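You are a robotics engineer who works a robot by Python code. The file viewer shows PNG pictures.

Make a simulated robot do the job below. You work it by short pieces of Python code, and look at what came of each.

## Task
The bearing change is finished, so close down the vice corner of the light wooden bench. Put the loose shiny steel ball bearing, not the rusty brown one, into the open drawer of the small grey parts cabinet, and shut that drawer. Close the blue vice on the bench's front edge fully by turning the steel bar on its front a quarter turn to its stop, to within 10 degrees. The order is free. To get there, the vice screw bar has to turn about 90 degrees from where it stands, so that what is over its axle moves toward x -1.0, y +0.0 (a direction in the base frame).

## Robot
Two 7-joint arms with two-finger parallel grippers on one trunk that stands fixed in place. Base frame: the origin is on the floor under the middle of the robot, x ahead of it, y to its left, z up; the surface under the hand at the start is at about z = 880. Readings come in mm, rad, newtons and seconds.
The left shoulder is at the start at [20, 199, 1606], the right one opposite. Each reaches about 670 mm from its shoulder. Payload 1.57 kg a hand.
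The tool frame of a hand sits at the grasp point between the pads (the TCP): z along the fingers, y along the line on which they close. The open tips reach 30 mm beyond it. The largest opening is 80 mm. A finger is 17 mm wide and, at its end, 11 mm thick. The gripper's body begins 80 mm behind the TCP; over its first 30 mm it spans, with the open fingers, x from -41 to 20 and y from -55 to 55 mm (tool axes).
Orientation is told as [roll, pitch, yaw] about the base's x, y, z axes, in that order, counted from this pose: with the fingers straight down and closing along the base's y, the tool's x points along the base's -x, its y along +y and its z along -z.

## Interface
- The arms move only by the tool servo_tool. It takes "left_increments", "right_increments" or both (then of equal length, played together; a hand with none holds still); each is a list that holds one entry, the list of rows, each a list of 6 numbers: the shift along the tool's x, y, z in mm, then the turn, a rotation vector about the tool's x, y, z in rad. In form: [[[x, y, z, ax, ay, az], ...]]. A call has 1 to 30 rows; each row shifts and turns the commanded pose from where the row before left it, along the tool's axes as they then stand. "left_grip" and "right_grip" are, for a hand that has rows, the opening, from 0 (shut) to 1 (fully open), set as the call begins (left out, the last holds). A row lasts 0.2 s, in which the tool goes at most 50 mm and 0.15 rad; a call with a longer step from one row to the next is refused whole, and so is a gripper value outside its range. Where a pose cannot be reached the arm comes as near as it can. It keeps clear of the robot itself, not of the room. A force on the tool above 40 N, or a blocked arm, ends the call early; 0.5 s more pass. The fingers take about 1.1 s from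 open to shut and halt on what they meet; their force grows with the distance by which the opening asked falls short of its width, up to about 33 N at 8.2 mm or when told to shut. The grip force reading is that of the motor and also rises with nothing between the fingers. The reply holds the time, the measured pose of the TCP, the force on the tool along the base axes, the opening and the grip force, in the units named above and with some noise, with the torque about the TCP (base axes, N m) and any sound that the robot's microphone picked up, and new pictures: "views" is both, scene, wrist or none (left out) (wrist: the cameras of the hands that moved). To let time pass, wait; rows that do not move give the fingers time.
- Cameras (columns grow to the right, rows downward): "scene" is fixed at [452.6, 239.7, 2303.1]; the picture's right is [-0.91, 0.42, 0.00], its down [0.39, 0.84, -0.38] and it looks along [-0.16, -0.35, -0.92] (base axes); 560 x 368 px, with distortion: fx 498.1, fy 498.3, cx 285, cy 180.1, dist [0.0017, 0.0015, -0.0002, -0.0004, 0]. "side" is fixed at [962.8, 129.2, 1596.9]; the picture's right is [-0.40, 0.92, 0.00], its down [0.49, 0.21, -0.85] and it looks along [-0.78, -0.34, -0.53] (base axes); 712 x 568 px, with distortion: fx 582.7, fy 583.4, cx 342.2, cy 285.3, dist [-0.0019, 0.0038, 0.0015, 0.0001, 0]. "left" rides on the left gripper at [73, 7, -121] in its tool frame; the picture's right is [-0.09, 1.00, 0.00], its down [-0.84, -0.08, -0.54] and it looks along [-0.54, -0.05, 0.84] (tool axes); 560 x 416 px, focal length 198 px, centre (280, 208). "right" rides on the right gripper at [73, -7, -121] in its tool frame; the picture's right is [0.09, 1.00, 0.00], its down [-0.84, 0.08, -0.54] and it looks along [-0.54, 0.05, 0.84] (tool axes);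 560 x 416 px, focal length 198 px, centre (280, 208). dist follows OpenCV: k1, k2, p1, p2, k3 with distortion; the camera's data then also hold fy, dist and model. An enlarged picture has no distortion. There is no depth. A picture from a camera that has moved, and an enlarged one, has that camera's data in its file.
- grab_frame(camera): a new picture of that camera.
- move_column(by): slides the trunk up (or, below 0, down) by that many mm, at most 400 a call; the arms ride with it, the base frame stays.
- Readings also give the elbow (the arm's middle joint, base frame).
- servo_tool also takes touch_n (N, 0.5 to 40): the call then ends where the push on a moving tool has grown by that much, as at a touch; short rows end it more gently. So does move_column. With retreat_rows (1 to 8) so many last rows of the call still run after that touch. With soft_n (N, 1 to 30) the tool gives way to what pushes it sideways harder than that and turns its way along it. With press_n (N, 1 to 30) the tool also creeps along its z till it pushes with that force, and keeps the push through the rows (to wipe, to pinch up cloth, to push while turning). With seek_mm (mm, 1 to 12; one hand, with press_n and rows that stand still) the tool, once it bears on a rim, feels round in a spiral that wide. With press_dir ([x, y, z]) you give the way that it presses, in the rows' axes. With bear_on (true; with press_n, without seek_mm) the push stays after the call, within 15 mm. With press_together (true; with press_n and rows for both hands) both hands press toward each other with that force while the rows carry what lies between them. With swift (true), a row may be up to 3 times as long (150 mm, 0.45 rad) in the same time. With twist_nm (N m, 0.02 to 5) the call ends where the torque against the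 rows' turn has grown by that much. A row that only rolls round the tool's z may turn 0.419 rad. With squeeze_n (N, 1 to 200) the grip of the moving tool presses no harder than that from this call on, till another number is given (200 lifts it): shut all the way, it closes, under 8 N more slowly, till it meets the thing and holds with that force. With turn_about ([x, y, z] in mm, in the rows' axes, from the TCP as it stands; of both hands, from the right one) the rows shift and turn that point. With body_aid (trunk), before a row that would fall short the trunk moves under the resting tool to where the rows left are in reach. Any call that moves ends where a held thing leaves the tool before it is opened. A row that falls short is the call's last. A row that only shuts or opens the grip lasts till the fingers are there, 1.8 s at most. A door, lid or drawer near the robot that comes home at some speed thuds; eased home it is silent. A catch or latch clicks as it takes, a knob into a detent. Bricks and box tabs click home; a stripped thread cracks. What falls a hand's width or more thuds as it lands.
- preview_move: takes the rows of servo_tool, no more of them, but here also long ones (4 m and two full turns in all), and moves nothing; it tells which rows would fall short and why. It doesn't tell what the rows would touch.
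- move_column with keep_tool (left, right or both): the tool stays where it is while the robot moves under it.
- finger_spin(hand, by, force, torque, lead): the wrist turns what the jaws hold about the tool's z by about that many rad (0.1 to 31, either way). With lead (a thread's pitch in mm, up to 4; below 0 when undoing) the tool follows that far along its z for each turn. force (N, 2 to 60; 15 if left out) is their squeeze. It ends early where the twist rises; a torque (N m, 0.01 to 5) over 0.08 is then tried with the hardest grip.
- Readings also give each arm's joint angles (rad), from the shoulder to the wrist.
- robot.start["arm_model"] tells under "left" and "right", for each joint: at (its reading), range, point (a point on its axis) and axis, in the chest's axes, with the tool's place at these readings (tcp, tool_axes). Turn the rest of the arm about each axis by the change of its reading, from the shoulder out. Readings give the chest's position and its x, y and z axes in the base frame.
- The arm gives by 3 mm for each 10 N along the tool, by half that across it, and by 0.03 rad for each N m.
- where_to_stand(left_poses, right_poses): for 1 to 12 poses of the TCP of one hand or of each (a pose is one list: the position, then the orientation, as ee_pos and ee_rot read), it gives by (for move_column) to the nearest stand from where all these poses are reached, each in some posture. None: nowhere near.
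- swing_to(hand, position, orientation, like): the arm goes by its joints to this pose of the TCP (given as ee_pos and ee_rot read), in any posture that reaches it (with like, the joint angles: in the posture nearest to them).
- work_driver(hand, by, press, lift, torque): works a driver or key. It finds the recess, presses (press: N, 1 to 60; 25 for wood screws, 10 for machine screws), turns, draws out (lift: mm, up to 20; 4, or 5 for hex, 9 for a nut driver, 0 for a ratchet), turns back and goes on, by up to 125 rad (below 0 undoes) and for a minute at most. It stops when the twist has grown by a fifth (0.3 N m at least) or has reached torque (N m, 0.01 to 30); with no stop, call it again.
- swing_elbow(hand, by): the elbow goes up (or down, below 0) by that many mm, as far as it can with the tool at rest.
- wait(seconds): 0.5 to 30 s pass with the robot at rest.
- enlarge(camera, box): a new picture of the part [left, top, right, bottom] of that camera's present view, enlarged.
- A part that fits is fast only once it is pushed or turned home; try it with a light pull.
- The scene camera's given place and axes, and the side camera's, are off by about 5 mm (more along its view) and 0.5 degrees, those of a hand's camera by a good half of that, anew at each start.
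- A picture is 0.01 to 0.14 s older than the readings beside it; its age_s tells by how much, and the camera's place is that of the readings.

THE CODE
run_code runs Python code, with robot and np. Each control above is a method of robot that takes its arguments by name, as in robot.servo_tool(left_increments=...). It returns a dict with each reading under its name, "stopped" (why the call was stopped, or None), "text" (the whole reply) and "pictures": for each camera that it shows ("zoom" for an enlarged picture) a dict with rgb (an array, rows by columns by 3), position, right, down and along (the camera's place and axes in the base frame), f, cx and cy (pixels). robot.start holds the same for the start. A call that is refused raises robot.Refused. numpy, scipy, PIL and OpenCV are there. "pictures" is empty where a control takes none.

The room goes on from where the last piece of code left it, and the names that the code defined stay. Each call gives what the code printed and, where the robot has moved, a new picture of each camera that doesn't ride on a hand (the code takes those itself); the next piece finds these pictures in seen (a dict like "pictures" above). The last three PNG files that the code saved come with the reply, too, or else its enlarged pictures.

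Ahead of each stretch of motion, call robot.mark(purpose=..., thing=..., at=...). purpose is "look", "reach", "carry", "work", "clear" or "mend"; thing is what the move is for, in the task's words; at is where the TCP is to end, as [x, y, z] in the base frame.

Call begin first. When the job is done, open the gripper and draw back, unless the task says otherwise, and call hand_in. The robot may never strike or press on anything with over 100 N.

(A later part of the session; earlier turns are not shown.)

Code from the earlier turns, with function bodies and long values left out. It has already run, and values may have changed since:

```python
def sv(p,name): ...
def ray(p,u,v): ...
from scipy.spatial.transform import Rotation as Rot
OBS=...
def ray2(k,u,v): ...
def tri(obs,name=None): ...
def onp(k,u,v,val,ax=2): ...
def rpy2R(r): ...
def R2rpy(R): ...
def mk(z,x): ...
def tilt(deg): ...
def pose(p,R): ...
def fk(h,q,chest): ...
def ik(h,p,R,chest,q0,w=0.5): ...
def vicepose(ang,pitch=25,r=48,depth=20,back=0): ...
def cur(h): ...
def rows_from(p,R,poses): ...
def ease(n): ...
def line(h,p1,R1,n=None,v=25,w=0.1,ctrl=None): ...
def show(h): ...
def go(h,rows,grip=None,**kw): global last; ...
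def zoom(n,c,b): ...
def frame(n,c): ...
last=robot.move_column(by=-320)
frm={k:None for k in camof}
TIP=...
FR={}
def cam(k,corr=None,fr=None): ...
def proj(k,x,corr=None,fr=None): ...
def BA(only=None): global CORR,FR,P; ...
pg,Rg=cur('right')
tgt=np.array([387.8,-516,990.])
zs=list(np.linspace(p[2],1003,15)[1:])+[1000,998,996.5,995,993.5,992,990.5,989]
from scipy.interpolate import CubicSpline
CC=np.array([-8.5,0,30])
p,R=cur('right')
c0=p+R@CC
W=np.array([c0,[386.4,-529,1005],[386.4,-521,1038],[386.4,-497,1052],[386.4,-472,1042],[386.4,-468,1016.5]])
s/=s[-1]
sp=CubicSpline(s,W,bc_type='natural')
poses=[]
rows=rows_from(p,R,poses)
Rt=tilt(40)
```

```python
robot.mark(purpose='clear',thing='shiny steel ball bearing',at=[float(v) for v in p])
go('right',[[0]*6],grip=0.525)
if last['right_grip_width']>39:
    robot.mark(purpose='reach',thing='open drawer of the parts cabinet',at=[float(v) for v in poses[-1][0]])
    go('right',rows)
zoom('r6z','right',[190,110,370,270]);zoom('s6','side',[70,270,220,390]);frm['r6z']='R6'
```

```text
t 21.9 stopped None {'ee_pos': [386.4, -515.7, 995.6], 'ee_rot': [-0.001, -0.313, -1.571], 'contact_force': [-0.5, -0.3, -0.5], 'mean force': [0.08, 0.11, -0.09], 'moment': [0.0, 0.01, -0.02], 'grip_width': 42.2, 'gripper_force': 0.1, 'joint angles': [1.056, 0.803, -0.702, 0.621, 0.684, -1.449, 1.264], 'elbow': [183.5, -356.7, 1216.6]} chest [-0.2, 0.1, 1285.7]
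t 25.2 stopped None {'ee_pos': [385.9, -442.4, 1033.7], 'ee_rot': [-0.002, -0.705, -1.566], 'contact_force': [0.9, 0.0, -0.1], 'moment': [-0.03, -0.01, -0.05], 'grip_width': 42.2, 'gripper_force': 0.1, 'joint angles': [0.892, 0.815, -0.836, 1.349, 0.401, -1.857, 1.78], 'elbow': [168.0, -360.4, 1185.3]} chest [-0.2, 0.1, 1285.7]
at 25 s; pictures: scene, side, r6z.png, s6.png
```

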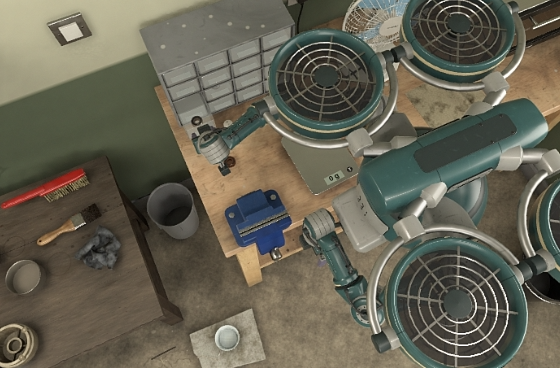

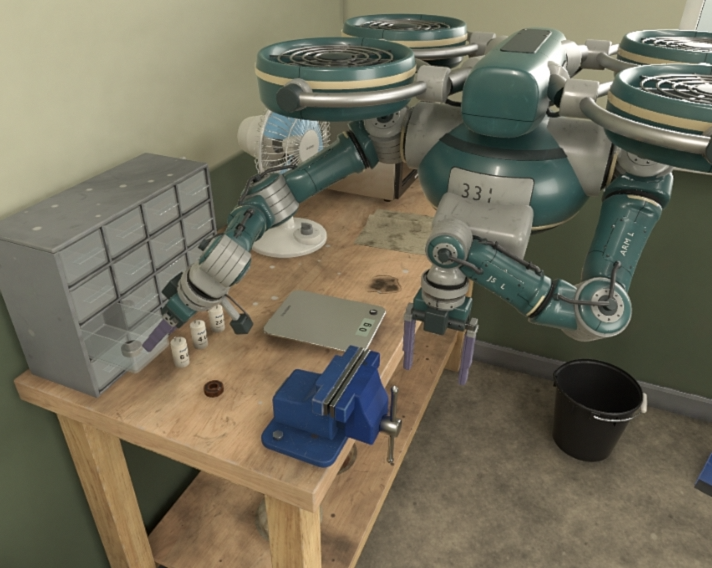

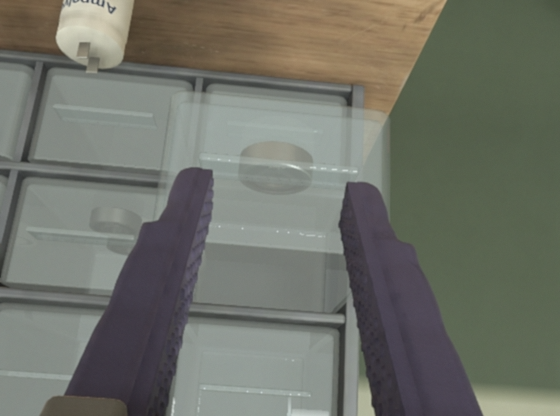

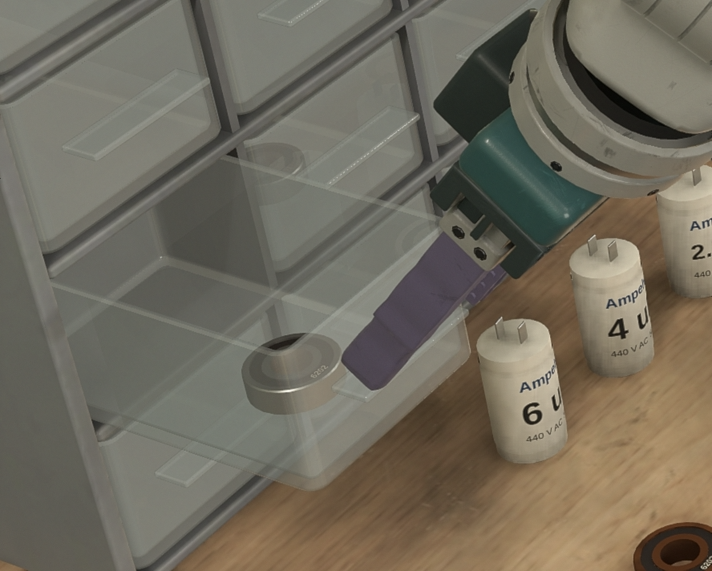

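```python
p,R=cur('right')
ys=np.cumsum([3]+[4.9]*20+[3,2.5,2,2,2,2,2,2])
robot.mark(purpose='work',thing='open drawer of the parts cabinet',at=[386,float(p[1]-113),float(p[2])])
go('right',rows_from(p,R,[(p+[0,-y,0],R) for y in ys]),touch_n=5)
p,R=cur('right');print(p+R@CC);print(last['text'])
zoom('r7z','right',[130,90,400,290]);zoom('s7','side',[50,260,220,400]);frm['r7z']='R7'
```

```text
t 31.3 stopped stopped in row 28 (right hand): the force on the tool changed by as much as was asked; the commanded pose now lies on the row's line, as far along as the tool got {'ee_pos': [385.3, -551.9, 1032.6], 'ee_rot': [-0.003, -0.702, -1.567], 'contact_force': [-0.1, 1.9, 1.0], 'moment': [0.0, 0.0, -0.04], 'grip_width': 42.2, 'gripper_force': 0.0, 'joint angles': [0.972, 0.871, -0.787, 0.908, 0.396, -1.496, 1.485], 'elbow': [168.8, -370.1, 1204.8]} chest [-0.1, 0.3, 1285.7]
heard: click
[ 385.30818301 -577.76264449 1015.18237809]
t: 31.3
left_ee_pos: [240.9, -27.2, 1000.4]
left_ee_rot: [-0.001, 0.001, -0.003]
left_contact_force: [-0.5, 0.9, 0.2]
left_moment: [0.0, -0.01, 0.01]
left_grip_width: 80.0
left_gripper_force: 0.1
left_joint angles: [0.833, 0.01, -1.187, 1.817, 0.866, -2.011, 1.491]
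left_elbow: [202.3, 179.4, 1133.3]
right_ee_pos: [385.3, -551.9, 1032.6]
right_ee_rot: [-0.003, -0.702, -1.567]
right_contact_force: [-0.1, 1.9, 1.0]
right_moment: [0.0, 0.0, -0.04]
right_grip_width: 42.2
right_gripper_force: 0.0
right_joint angles: [0.972, 0.871, -0.787, 0.908, 0.396, -1.496, 1.485]
right_elbow: [168.8, -370.1, 1204.8]
right joints allow a turn about the tool's z of: [2.094, -4.712]
trunk travel left (down, up): [-661.0, 579.0]
chest position: [-0.1, 0.3, 1285.7]
chest axes: [[1.0, 0.0, 0.0001], [0.0, 1.0, 0.0003], [-0.0001, -0.0003, 1.0]]
heard: click
stopped in row 28 (right hand): the force on the tool changed by as much as was asked; the commanded pose now lies on the row's line, as far along as the tool got
at 31 s; pictures: scene, side, r7z.png, s7.png
```

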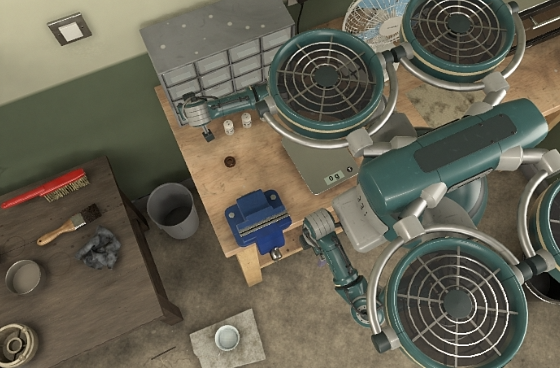

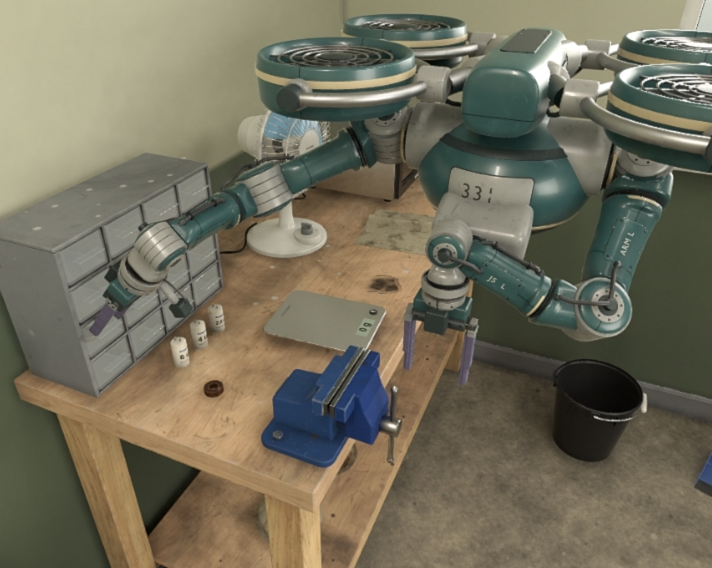

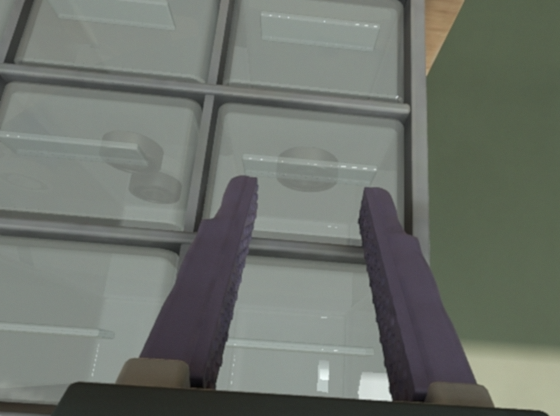

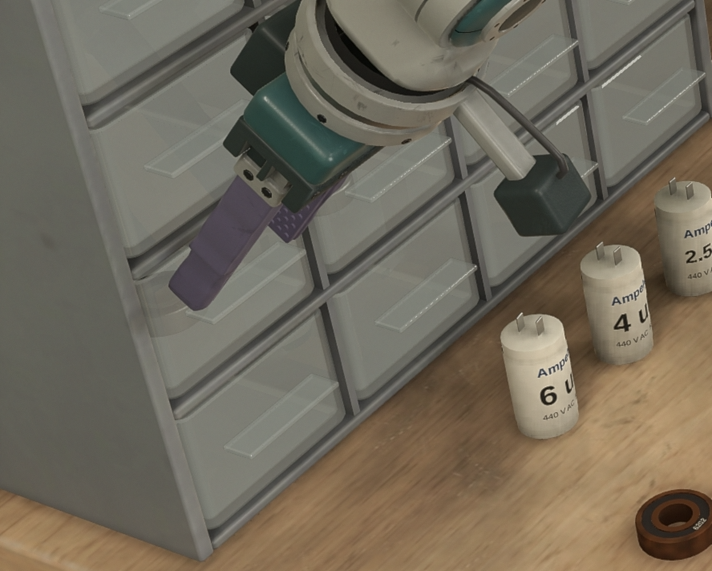

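```python
back=np.array([360,-460,1075.])
rows=line('right',back,tilt(30),n=7)
pv=robot.preview_move(right_increments=[rows]);print(pv['text'])
robot.mark(purpose='clear',thing='drawer of the parts cabinet',at=[float(v) for v in back])
go('right',rows)
zoom('s8','side',[70,280,190,400])
frame('left2','left');frm['left2']='L1'
print(proj('left2',P['ballT']),proj('left2',P['ballB']),proj('left2',P['hubend']))
zoom('s8v','side',[335,375,435,470])
```

```text
every row is in reach
t 33.0 stopped None {'ee_pos': [361.1, -461.7, 1075.2], 'ee_rot': [0.005, -0.526, -1.571], 'contact_force': [0.9, -0.5, -0.6], 'moment': [-0.04, -0.03, 0.01], 'grip_width': 42.2, 'gripper_force': 0.0, 'joint angles': [0.871, 0.983, -0.632, 1.478, 0.616, -1.929, 1.66], 'elbow': [145.6, -390.1, 1208.1]} chest [-0.2, 0.1, 1285.7]
[250.42727085 288.08932872] [261.46933489 206.00139851] [265.66743769 237.34932953]
at 33 s; pictures: scene, side, s8.png, left2.png, s8v.png
```

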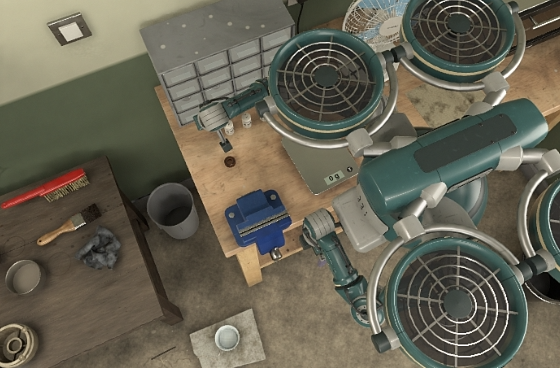

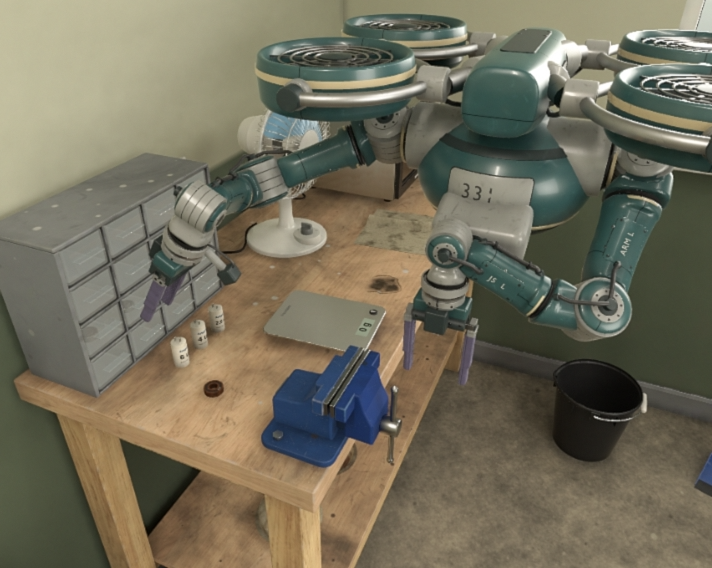

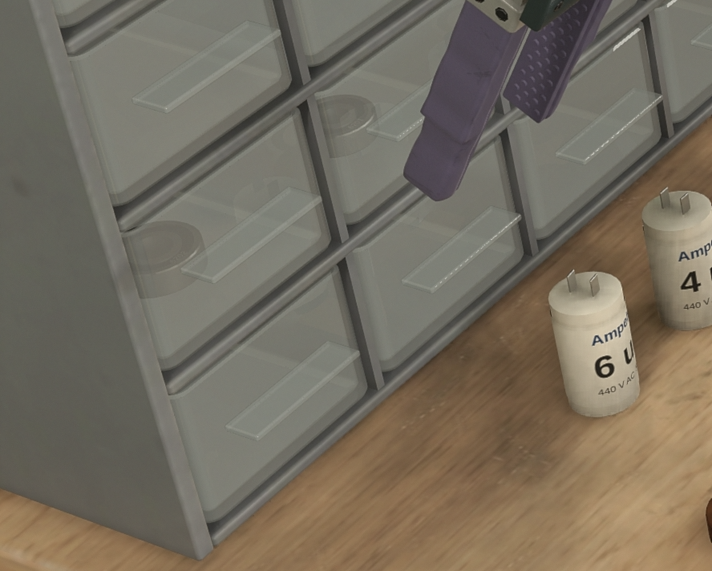

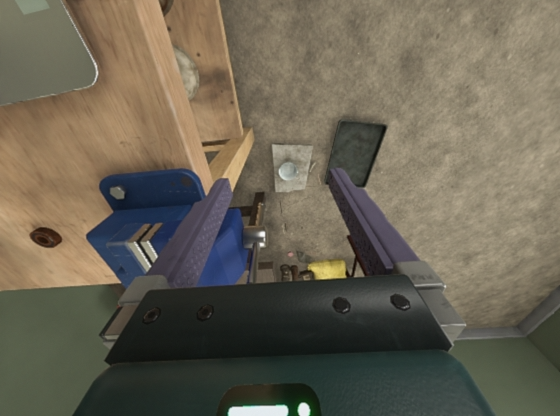

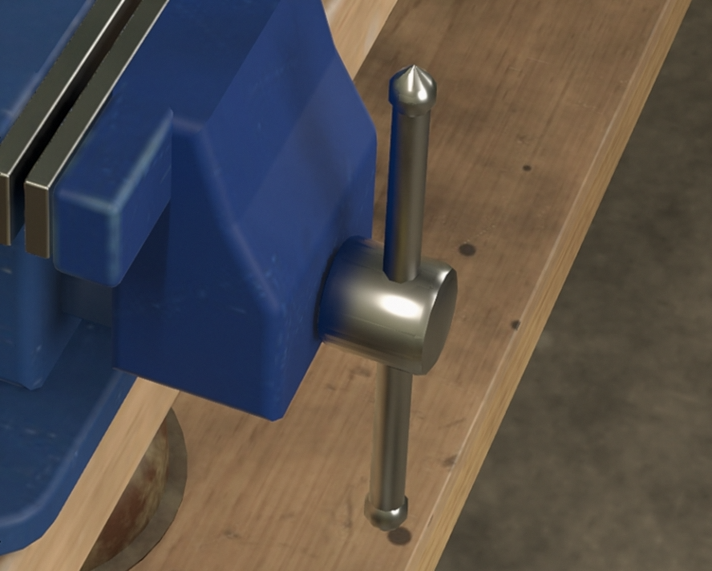

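```python
for uv in ((166,110),(213,281),(257,439)): print('handle',onp('s8',*uv,414,0).round(1))
for nm,uv in dict(top=(413,91),bot=(386,509),hubend=(439,319),hubendtop=(447,264),hubendbot=(427,373),hubback=(341,289)).items(): print(nm,onp('s8v',*uv,337.5,0).round(1))
print(onp('s8v',283,310,337.5+41,0),onp('s8v',378,135,337.5-41,0))
zoom('l2z','left',[225,205,295,285]);frm['l2z']='L1'
AX=np.array([337.5,-66,926.4])
p0,R0_=vicepose(0,pitch=20,r=50,depth=18,back=45)
rows=line('left',p0,R0_,w=0.14,v=30,ctrl=[[275,25,1015]])
p,R=cur('left');q=np.array(last['left_joint angles']);ch=np.array(last['chest position'])
for r_ in rows:
    p=p+R@r_[:3];R=R@Rot.from_rotvec(r_[3:]).as_matrix();q,e=ik('left',p,R,ch,q)
    print((p+R@[0,-51,30]).round(),(p+R@[0,51,30]).round(),'cam',(p+R@[85,7,-121]).round(),q.round(2),round(e,1))
extra=rows_from(p0,R0_,[vicepose(a,20,50,18) for a in (0,25,50,75,98)])
print(len(rows),robot.preview_move(left_increments=[rows+extra])['text'])
```

```text
handle [ 414.  -563.7 1073.5]
handle [ 414.  -564.5 1000.2]
handle [ 414.  -564.9  926.9]
top [ 337.5  -66.1 1001.9]
bot [337.5 -66.9 850.4]
hubend [337.5 -55.6 927.1]
hubendtop [337.5 -54.4 947.2]
hubendbot [337.5 -57.9 906.4]
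hubback [337.5 -82.6 927. ]
[378.5        -83.71470995 957.59546303] [296.5        -87.77688548 943.92309232]
[241. -78. 971.] [241.  24. 970.] cam [ 157.  -19. 1122.] [ 0.85  0.03 -1.2   1.81  0.9  -1.99  1.5 ] 0.0
[243. -77. 972.] [240.  25. 970.] cam [ 160.  -17. 1124.] [ 0.84  0.04 -1.17  1.82  0.91 -1.98  1.51] 0.0
[247. -74. 975.] [239.  27. 969.] cam [ 166.  -14. 1127.] [ 0.83  0.07 -1.13  1.82  0.93 -1.97  1.52] 0.0
[252. -72. 977.] [238.  29. 969.] cam [ 173.  -10. 1130.] [ 0.81  0.1  -1.08  1.82  0.96 -1.95  1.53] 0.0
[258. -68. 981.] [237.  31. 968.] cam [ 182.   -5. 1134.] [ 0.79  0.13 -1.02  1.82  0.99 -1.93  1.54] 0.0
[265. -65. 984.] [237.  32. 968.] cam [1.920e+02 1.000e+00 1.138e+03] [ 0.76  0.16 -0.96  1.81  1.03 -1.9   1.55] 0.0
[273. -61. 988.] [236.  32. 968.] cam [ 204.    8. 1142.] [ 0.73  0.2  -0.89  1.8   1.07 -1.87  1.56] 0.0
[283. -57. 991.] [236.  31. 968.] cam [ 217.   16. 1145.] [ 0.69  0.22 -0.82  1.77  1.12 -1.84  1.58] 0.0
[293. -53. 993.] [237.  28. 968.] cam [ 230.   24. 1147.] [ 0.65  0.25 -0.74  1.74  1.17 -1.8   1.59] 0.0
[304. -49. 996.] [238.  25. 970.] cam [ 244.   32. 1148.] [ 0.61  0.27 -0.67  1.71  1.21 -1.76  1.61] 0.0
[315. -46. 997.] [241.  19. 971.] cam [ 257.   40. 1148.] [ 0.57  0.28 -0.61  1.67  1.26 -1.71  1.62] 0.0
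[326. -43. 998.] [245.  13. 973.] cam [ 270.   47. 1147.] [ 0.54  0.28 -0.55  1.63  1.3  -1.67  1.64] 0.0
[337. -40. 998.] [249.   6. 975.] cam [ 282.   54. 1144.] [ 0.5   0.28 -0.49  1.59  1.33 -1.63  1.66] 0.0
[348. -38. 997.] [255.  -1. 977.] cam [ 293.   60. 1141.] [ 0.46  0.27 -0.44  1.55  1.36 -1.58  1.68] 0.0
[357. -37. 996.] [261.  -8. 980.] cam [ 303.   65. 1137.] [ 0.43  0.26 -0.4   1.52  1.39 -1.54  1.69] 0.0
[366. -36. 994.] [267. -15. 982.] cam [ 311.   70. 1133.] [ 0.4   0.25 -0.36  1.49  1.41 -1.5   1.71] 0.0
[374. -35. 992.] [273. -22. 984.] cam [ 318.   73. 1129.] [ 0.38  0.23 -0.33  1.46  1.43 -1.46  1.73] 0.0
[380. -35. 991.] [278. -27. 985.] cam [ 323.   75. 1125.] [ 0.36  0.21 -0.31  1.44  1.44 -1.43  1.74] 0.0
[385. -35. 989.] [283. -31. 987.] cam [ 327.   77. 1122.] [ 0.34  0.2  -0.29  1.42  1.45 -1.41  1.75] 0.0
[387. -35. 988.] [285. -34. 987.] cam [ 330.   78. 1120.] [ 0.33  0.19 -0.28  1.42  1.45 -1.39  1.76] 0.0
[388. -35. 988.] [286. -35. 988.] cam [ 330.   78. 1119.] [ 0.33  0.19 -0.28  1.41  1.46 -1.38  1.76] 0.0
21 every row is in reach
at 33 s; pictures: scene, side, l2z.png
```

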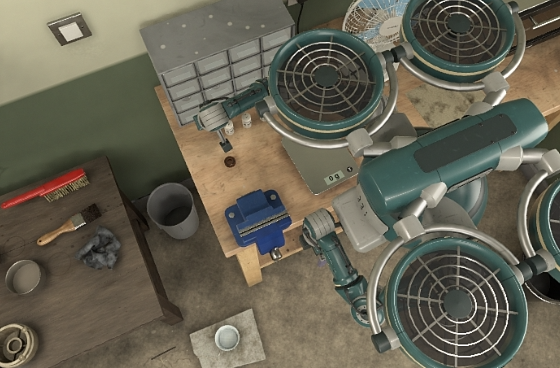

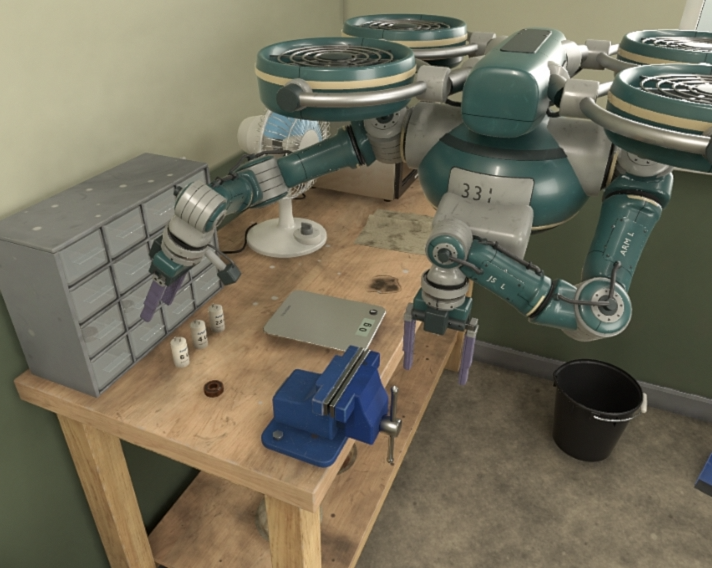

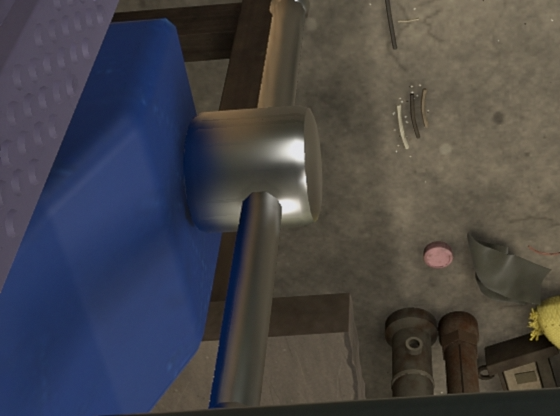

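```python
p0,R0_=vicepose(0,pitch=20,r=52,depth=20,back=40)
robot.mark(purpose='reach',thing='vice screw bar',at=[float(v) for v in vicepose(0,20,52,20)[0]])
go('left',line('left',p0,R0_,w=0.14,v=30,ctrl=[[275,25,1015]]),grip=0.45)
frame('left3','left');zoom('l3z','left',[200,120,360,280]);frm['l3z']=frm['left3']='L3'
zoom('s9','side',[335,345,475,470])
print(proj('l3z',P['ballT']),proj('l3z',P['ballB']),proj('l3z',P['hubend']))
```

```text
t 37.5 stopped None {'ee_pos': [337.1, -8.6, 999.8], 'ee_rot': [-0.009, 1.223, 1.568], 'contact_force': [-0.5, -0.1, 0.4], 'moment': [-0.01, 0.0, -0.02], 'grip_width': 36.3, 'gripper_force': 0.1, 'joint angles': [0.412, 0.377, -0.565, 1.428, 1.696, -1.152, 1.77], 'elbow': [128.0, 272.0, 1086.8]} chest [-0.3, 0.1, 1285.5]
[273.11238782  80.45959913] [298.61300001 301.1472725 ] [289.64680556 236.47018786]
at 38 s; pictures: scene, side, left3.png, l3z.png, s9.png
```

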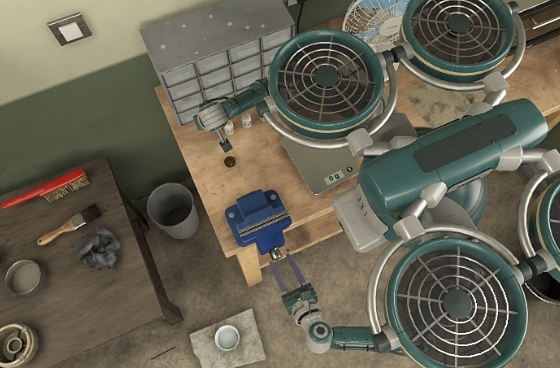

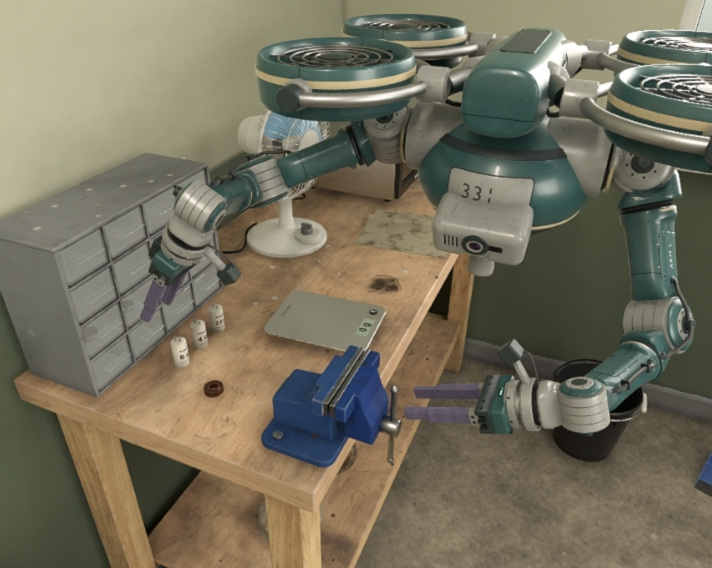

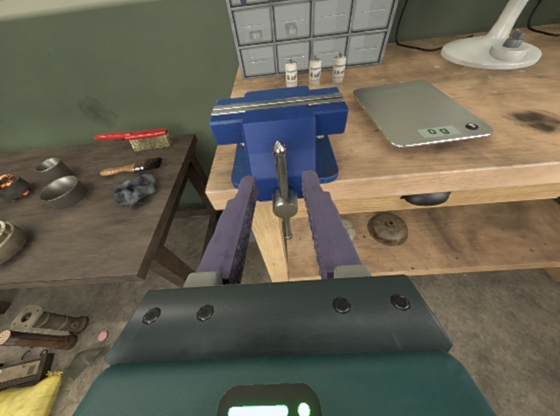

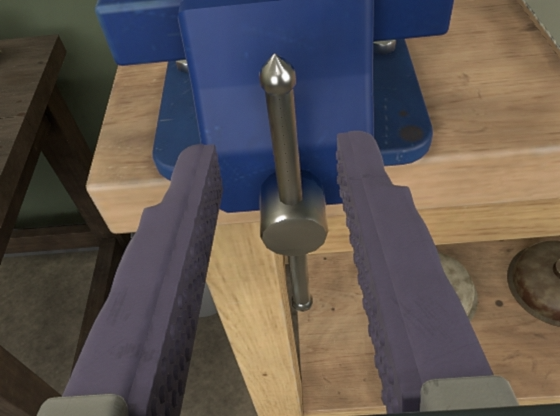

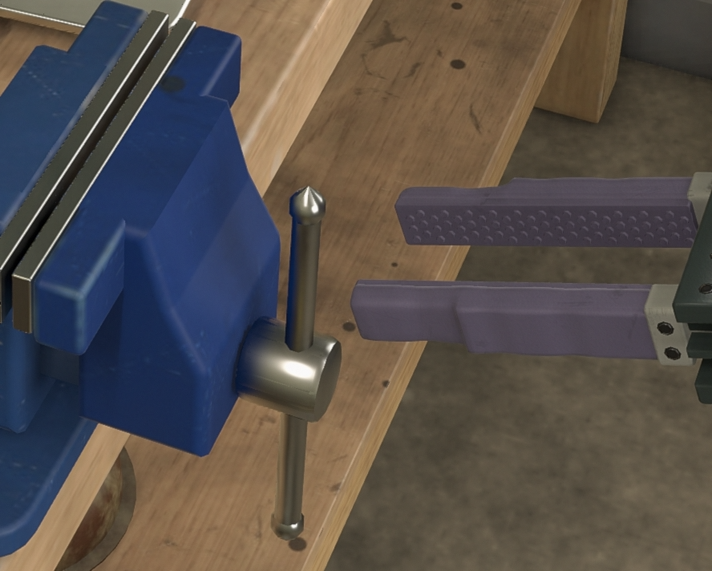

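```python
p3,R3=cur('left')
OBS['ballT']+=[('l3z',277.5,78),('s8v',413,91)];OBS['ballB']+=[('l3z',302.5,302),('s8v',386,509)];OBS['hubend']=[('b',582,372),('l3z',294.5,236),('s8v',439,319),('l2z',313,165)]
TIP+=[('l3z','L3',p3+R3@[8.5,-18.1,30],215,147),('l3z','L3',p3+R3@[8.5,18.1,30],337,135),('s9','L3',p3+R3@[8.5,18.1,30],395,206),('s9','L3',p3+R3@[-8.5,18.1,30],407,244)]
BA(['ballT','ballB','hubend','fjf','fjn','mjf','mjn'])
print((P['ballT']+P['ballB'])/2-FR['L3'][:3])
```

```text
side [-2.7 -1.2 -4.2] [-0.04 -0.31  0.07]
scene [-0.4 -1.2  9.8] [-0.58  0.12  0.16]
left [-0.2  1.8  2.9] [ 0.05  0.02 -0.02]
right [ 0.3  1.8 -3.6] [ 0.05 -0.05 -0.07]
L0 [ 0.1  0.5 -1. ] [0.02 0.04 0.03]
L1 [-0.1 -0.2 -0.1] [-0.01  0.01 -0.01]
L3 [ 1.2 -1.1 -0.1] [ 0.03 -0.03  0.03]
R0 [-1.3 -0.6  1.3] [-0.05  0.06  0.02]
R1 [-1.7 -1.1 -0.1] [-0.03  0.05 -0.03]
R2 [0.4 1.7 1.4] [-0.05 -0.04  0.02]
R3 [-0. -0. -0.] [0. 0. 0.]
R4 [ 0.3  0.8 -0.9] [ 0.03 -0.01 -0.  ]
R5 [ 0.7  0.5 -0.4] [ 0.01 -0.    0.01]
R6 [ 0.  0. -0.] [0. 0. 0.]
R7 [-0.  0. -0.] [-0. -0.  0.]
ballT [ 337.2  -65.4 1002.3] [0.8 0.7 0.9] [0.6, 2.2, 0.8, 0.5, 0.2, 0.6]
ballB [337.3 -66.2 850.7] [1.  0.8 1.4] [0.9, 1.7, 0.4, 0.3, 0.0]
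hubend [337.5 -54.7 928.1] [1.1 0.9 1.3] [1.4, 1.7, 1.4, 0.4]
fjf [ 408.  -149.9 1005.4] [0.8 0.8 1.1] [1.1, 1.5, 0.5, 2.0]
fjn [ 266.8 -150.  1005. ] [0.8 0.7 1.1] [1.0, 1.6, 1.8, 0.3]
mjf [ 408.1 -132.6 1006.7] [0.9 0.8 1.1] [0.5, 0.6, 1.3, 0.6]
mjn [ 266.8 -132.4 1005.4] [0.8 0.8 1.1] [0.6, 1.4, 0.7, 1.9]
[336.07655063 -64.72827852 926.56161655]
at 38 s; pictures: none, as the robot has not moved
```

```python
AX=np.array([336.1,-64.9,926.6])
p1,R1=vicepose(0,20,52,19)
robot.mark(purpose='reach',thing='vice screw bar',at=[float(v) for v in p1])
go('left',line('left',p1,R1,n=7),touch_n=5)
if last['stopped'] is None: go('left',[[0]*6],grip=0,squeeze_n=18)
zoom('l4z','left',[200,120,360,280]);frm['l4z']='L4'
zoom('s10','side',[300,335,450,470])
```

```text
t 39.7 stopped None {'ee_pos': [335.5, -47.7, 985.8], 'ee_rot': [0.015, 1.221, 1.587], 'contact_force': [0.4, 0.3, -0.1], 'moment': [0.02, 0.05, 0.0], 'grip_width': 36.3, 'gripper_force': 0.0, 'joint angles': [0.435, 0.265, -0.625, 1.34, 1.63, -1.091, 1.763], 'elbow': [136.6, 247.5, 1080.9]} chest [-0.2, 0.1, 1285.5]
t 41.5 stopped None {'ee_pos': [335.2, -47.5, 985.6], 'ee_rot': [0.018, 1.221, 1.583], 'contact_force': [-0.1, 0.3, 0.7], 'mean force': [-0.12, 0.09, 0.27], 'moment': [-0.07, 0.07, -0.02], 'grip_width': 9.7, 'gripper_force': 20.5, 'joint angles': [0.438, 0.264, -0.627, 1.333, 1.635, -1.1, 1.758], 'elbow': [137.4, 246.5, 1080.7]} chest [-0.2, 0.1, 1285.5]
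at 42 s; pictures: scene, side, l4z.png, s10.png
```

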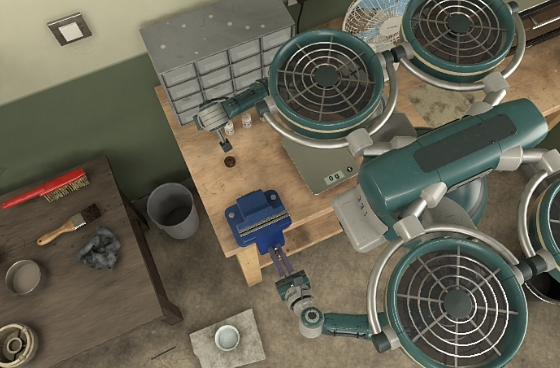

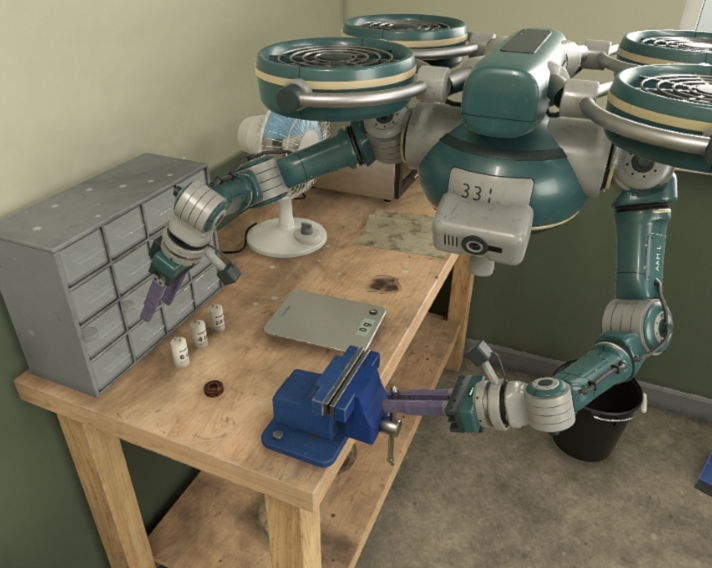

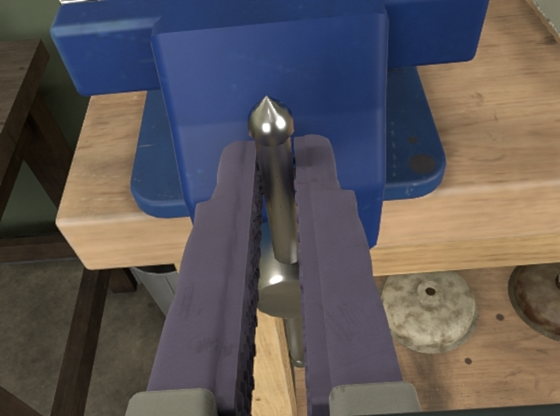

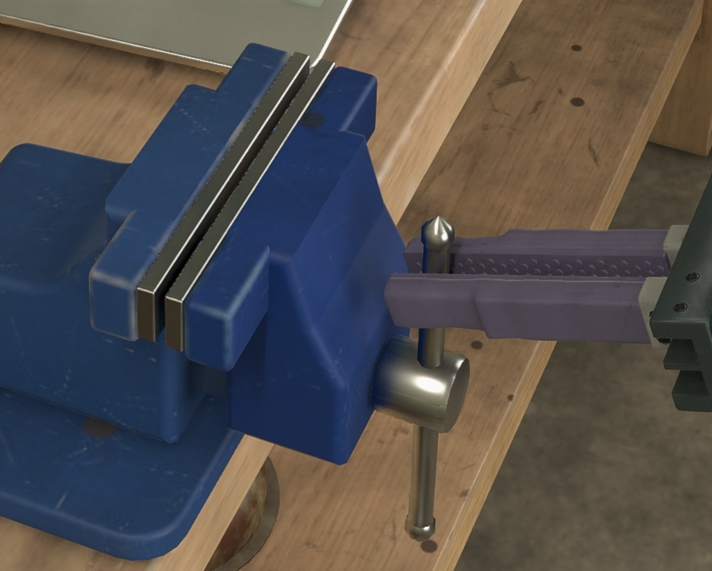

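```python
pV,RV=cur('left')
def arc(angs,adv=0):
    p,R=cur('left');out=[]
    for a in angs:
        Q=Rot.from_rotvec([0,-np.radians(a),0]).as_matrix();out.append((AX+Q@(p-AX)+[0,-adv*a/angs[-1],0],Q@R))
    return rows_from(p,R,out),out[-1]
def ang():
    p,R=cur('left');d=p+R[:,2]*19-AX;return np.degrees(np.arctan2(-d[0],d[2])),np.hypot(d[0],d[2]),d[1],np.degrees(Rot.from_matrix(R@RV.T).as_rotvec()).round(1)
rows,_=arc(np.cumsum([1.5,3]+[4.5]*16+[2.5,1]),adv=1.5)
pv=robot.preview_move(left_increments=[rows]);print(pv['text'])
if 'every row is in reach' in pv['text']:
    robot.mark(purpose='work',thing='vice screw bar',at=[float(v) for v in arc([90])[1][0]])
    go('left',rows,touch_n=20);print(ang())
zoom('l5z','left',[200,120,360,280]);frm['l5z']='L5'
zoom('s11','side',[300,335,450,470])
```

```text
every row is in reach
t 45.9 stopped None {'ee_pos': [277.3, -49.4, 936.7], 'ee_rot': [-1.508, 0.159, 0.356], 'contact_force': [-1.6, 0.8, 3.1], 'moment': [-0.11, 0.03, -0.02], 'grip_width': 9.7, 'gripper_force': 19.4, 'joint angles': [-0.103, 0.126, -0.393, 1.382, 1.859, -0.871, -0.225], 'elbow': [19.3, 218.4, 1048.1]} chest [-0.4, 0.2, 1285.5]
(np.float64(80.33054111600752), np.float64(53.12267787882742), np.float64(-2.3393654503687316), array([  0. , -80.6,   0.1]))
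at 46 s; pictures: scene, side, l5z.png, s11.png
```

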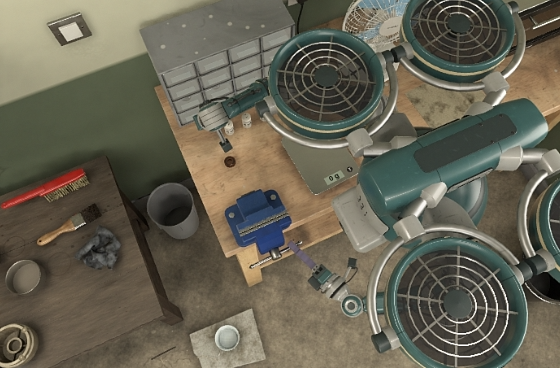

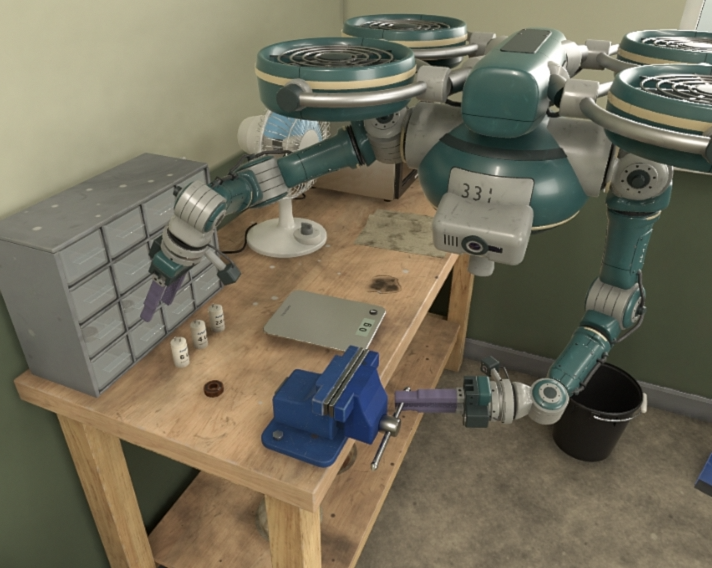

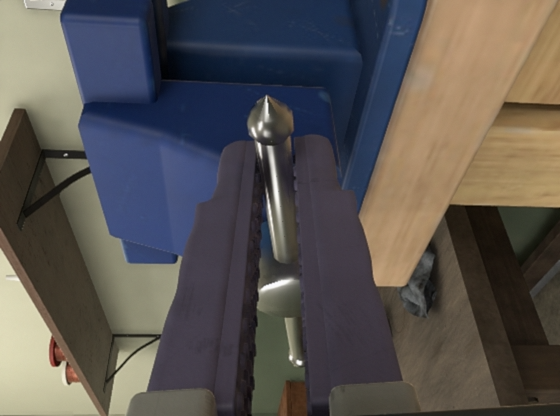

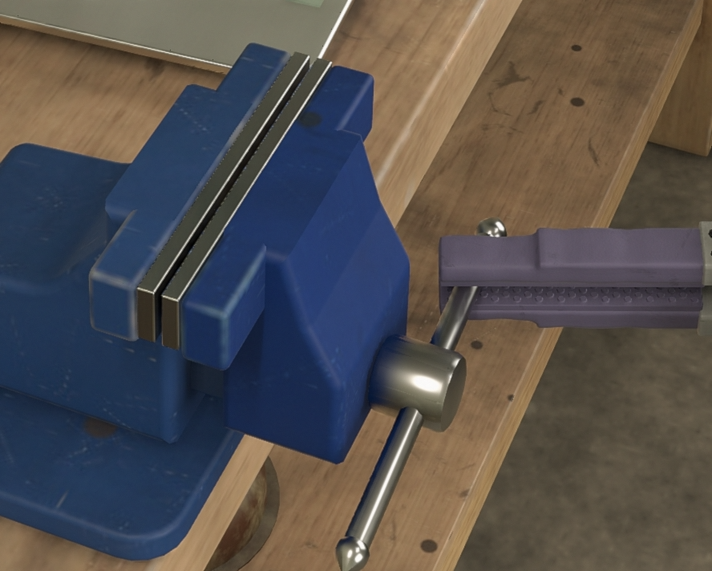

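```python
rows,_=arc(np.cumsum([2,2,2]+[1.25]*12),adv=0.3)
robot.mark(purpose='work',thing='vice screw bar',at=[float(v) for v in arc([10])[1][0]])
go('left',rows,touch_n=9);print(ang())
zoom('l6z','left',[200,120,360,280]);frm['l6z']='L6'
zoom('s12','side',[300,335,460,485])
zoom('c12','scene',[225,205,325,285])
```

```text
t 48.3 stopped stopped in row 9 (left hand): the force on the tool changed by as much as was asked; the commanded pose now lies on the row's line, as far along as the tool got {'ee_pos': [277.0, -50.9, 926.3], 'ee_rot': [-1.575, -0.012, 0.345], 'contact_force': [1.0, 0.8, 1.5], 'moment': [-0.08, 0.35, -0.03], 'grip_width': 10.0, 'gripper_force': 16.3, 'joint angles': [-0.075, 0.058, -0.321, 1.21, 1.932, -0.991, -0.562], 'elbow': [24.9, 205.5, 1045.6]} chest [-0.2, 0.1, 1285.4]
(np.float64(90.23944467655026), np.float64(52.675681830109205), np.float64(-3.880599750002503), array([ -0.4, -91.1,  -0. ]))
at 48 s; pictures: scene, side, l6z.png, s12.png, c12.png
```

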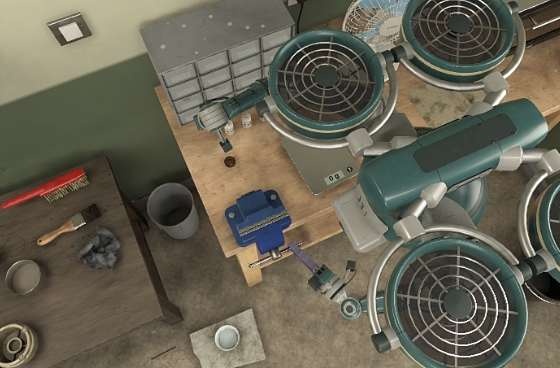

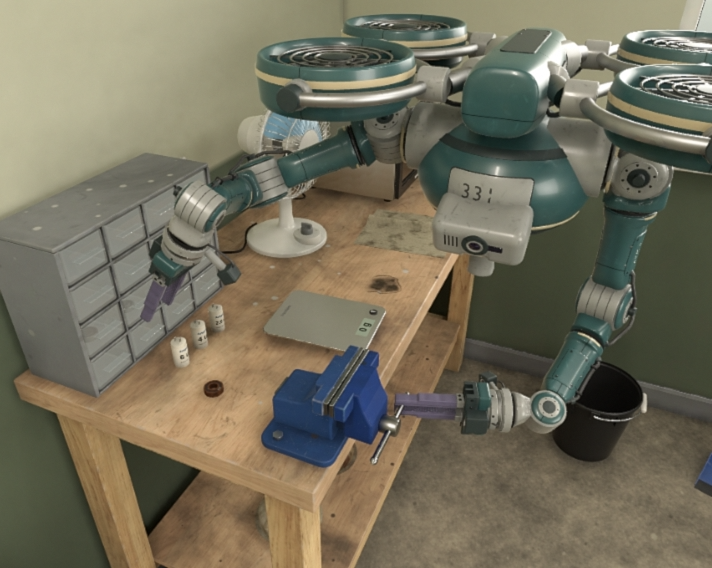

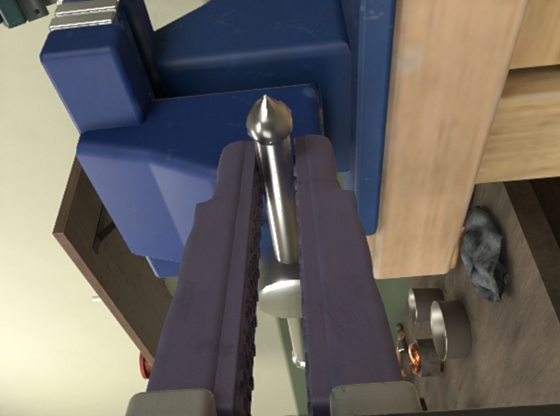

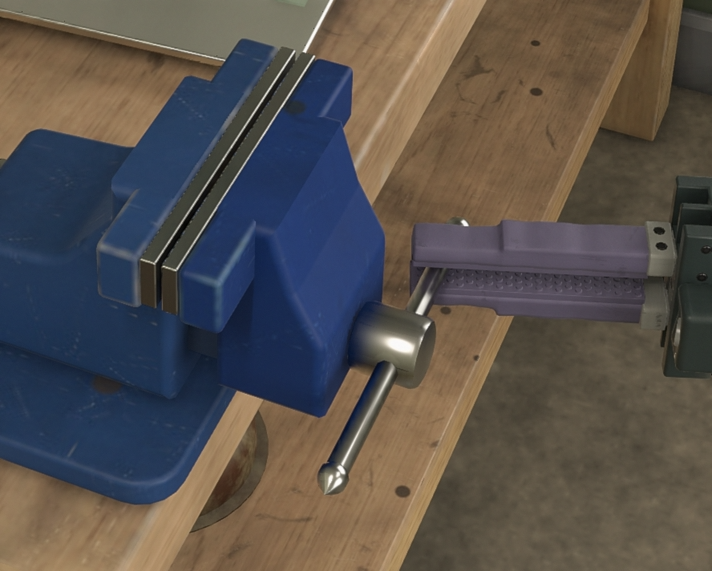

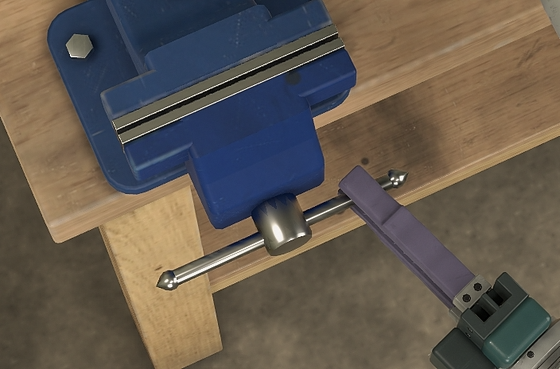

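```python
p,R=cur('left');out=p-80*R[:,2]
rows=line('left',out,R,n=7)
print(robot.preview_move(left_increments=[rows])['text'])
robot.mark(purpose='clear',thing='vice screw bar',at=[float(v) for v in out])
go('left',[[0]*6],grip=0.45)
if last['left_grip_width']>25: go('left',rows,grip=1)
zoom('s13','side',[300,335,460,485])
zoom('c13','scene',[225,205,325,285])
zoom('s14','side',[70,270,260,420])
```

```text
every row is in reach
t 48.8 stopped None {'ee_pos': [277.1, -51.0, 926.8], 'ee_rot': [-1.576, -0.035, 0.353], 'contact_force': [0.0, -0.3, 0.5], 'mean force': [-0.24, -0.34, 0.42], 'moment': [0.01, 0.03, 0.0], 'grip_width': 36.2, 'gripper_force': 0.0, 'joint angles': [-0.08, 0.052, -0.318, 1.216, 1.929, -0.986, -0.585], 'elbow': [22.3, 203.5, 1044.2]} chest [-0.3, 0.1, 1285.5]
t 50.5 stopped None {'ee_pos': [249.4, 26.1, 926.3], 'ee_rot': [-1.574, -0.037, 0.353], 'contact_force': [0.6, -1.0, -0.4], 'moment': [0.01, -0.02, 0.02], 'grip_width': 80.0, 'gripper_force': 0.0, 'joint angles': [-0.213, 0.22, -0.201, 1.333, 2.019, -1.127, -0.583], 'elbow': [-7.5, 249.2, 1051.2]} chest [-0.2, 0.1, 1285.5]
at 51 s; pictures: scene, side, s13.png, c13.png, s14.png
```

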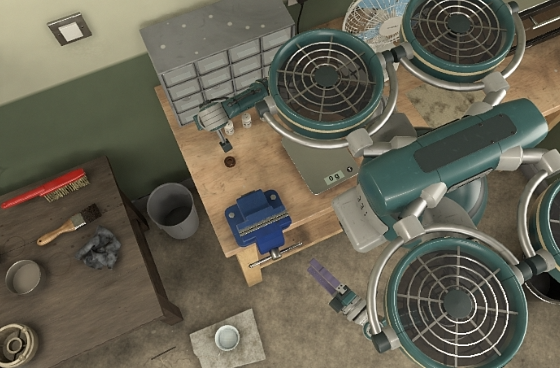

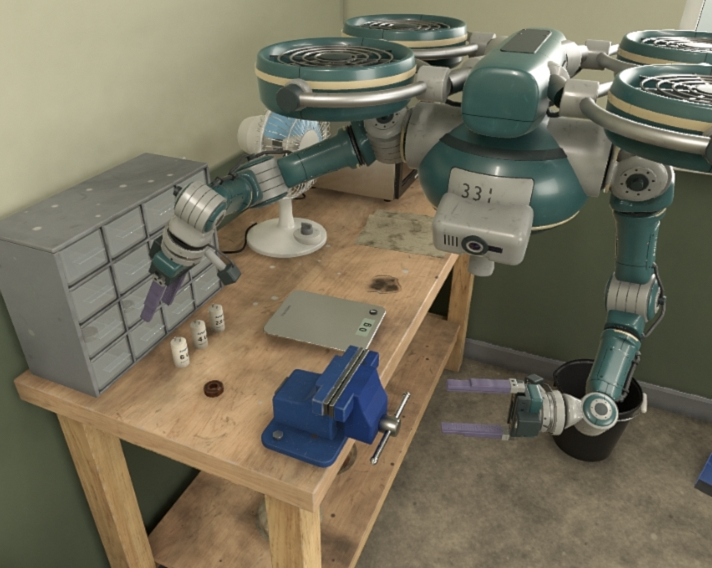

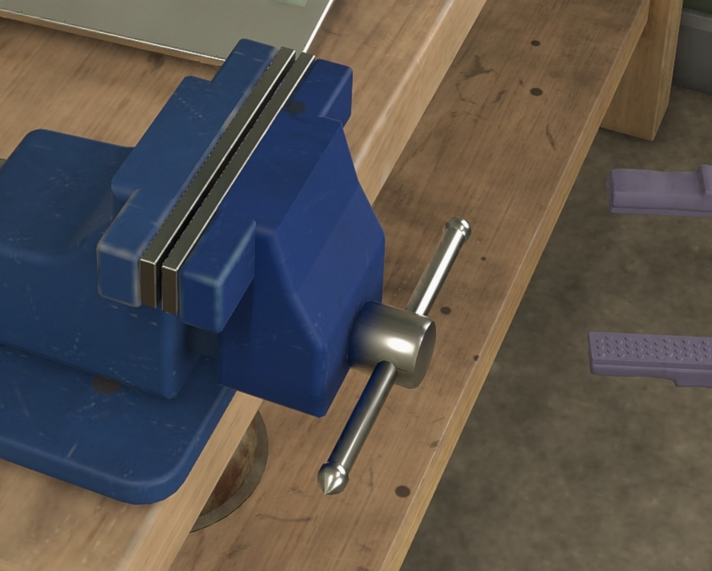

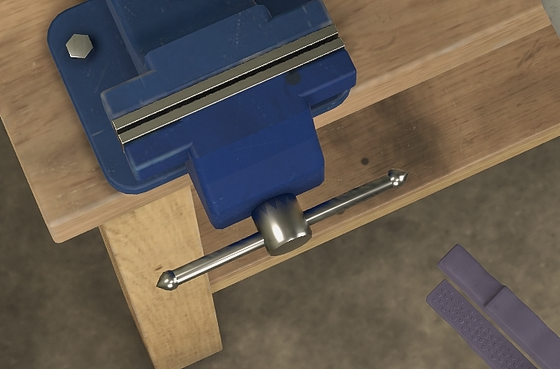

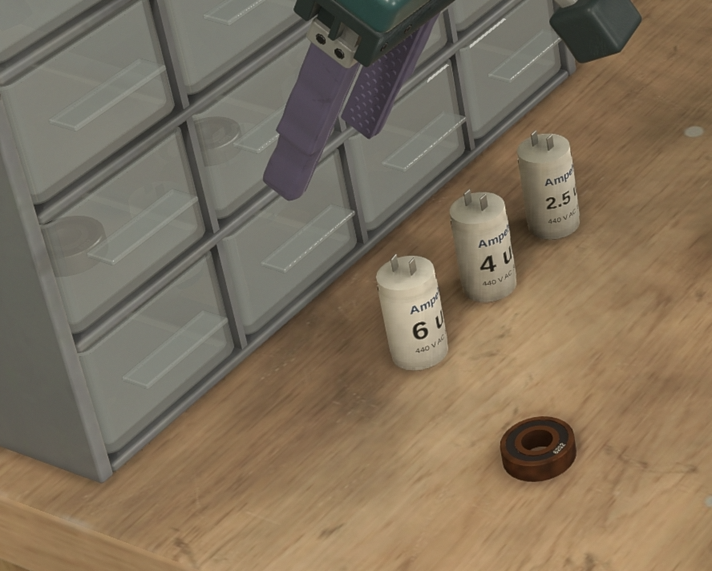

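```python
a=tri([('s13',458,229),('c13',397,178.5)],'old top');b=tri([('s13',333,477),('c13',168,280.5)],'old bottom')
d=a-b;d0=P['ballT']-P['ballB'];print('turned',np.degrees(np.arctan2(-d[0],d[2])-np.arctan2(-d0[0],d0[2])))
print('gap',onp('s13',162,266,408,0)[1]-onp('s13',155,264,408,0)[1],'was',onp('b',318,287,408,0)[1]-onp('b',308,283,408,0)[1])
```

```text
old top [261.7 -66.8 927.1] [0.2, 0.2]
old bottom [413.2 -67.3 928.6] [0.2, 0.2]
turned 90.52508941047343
gap 2.9223041344765193 was 4.159569881564892
at 51 s; pictures: none, as the robot has not moved
```

Request:
hand_in()

```text
Handed in.
```

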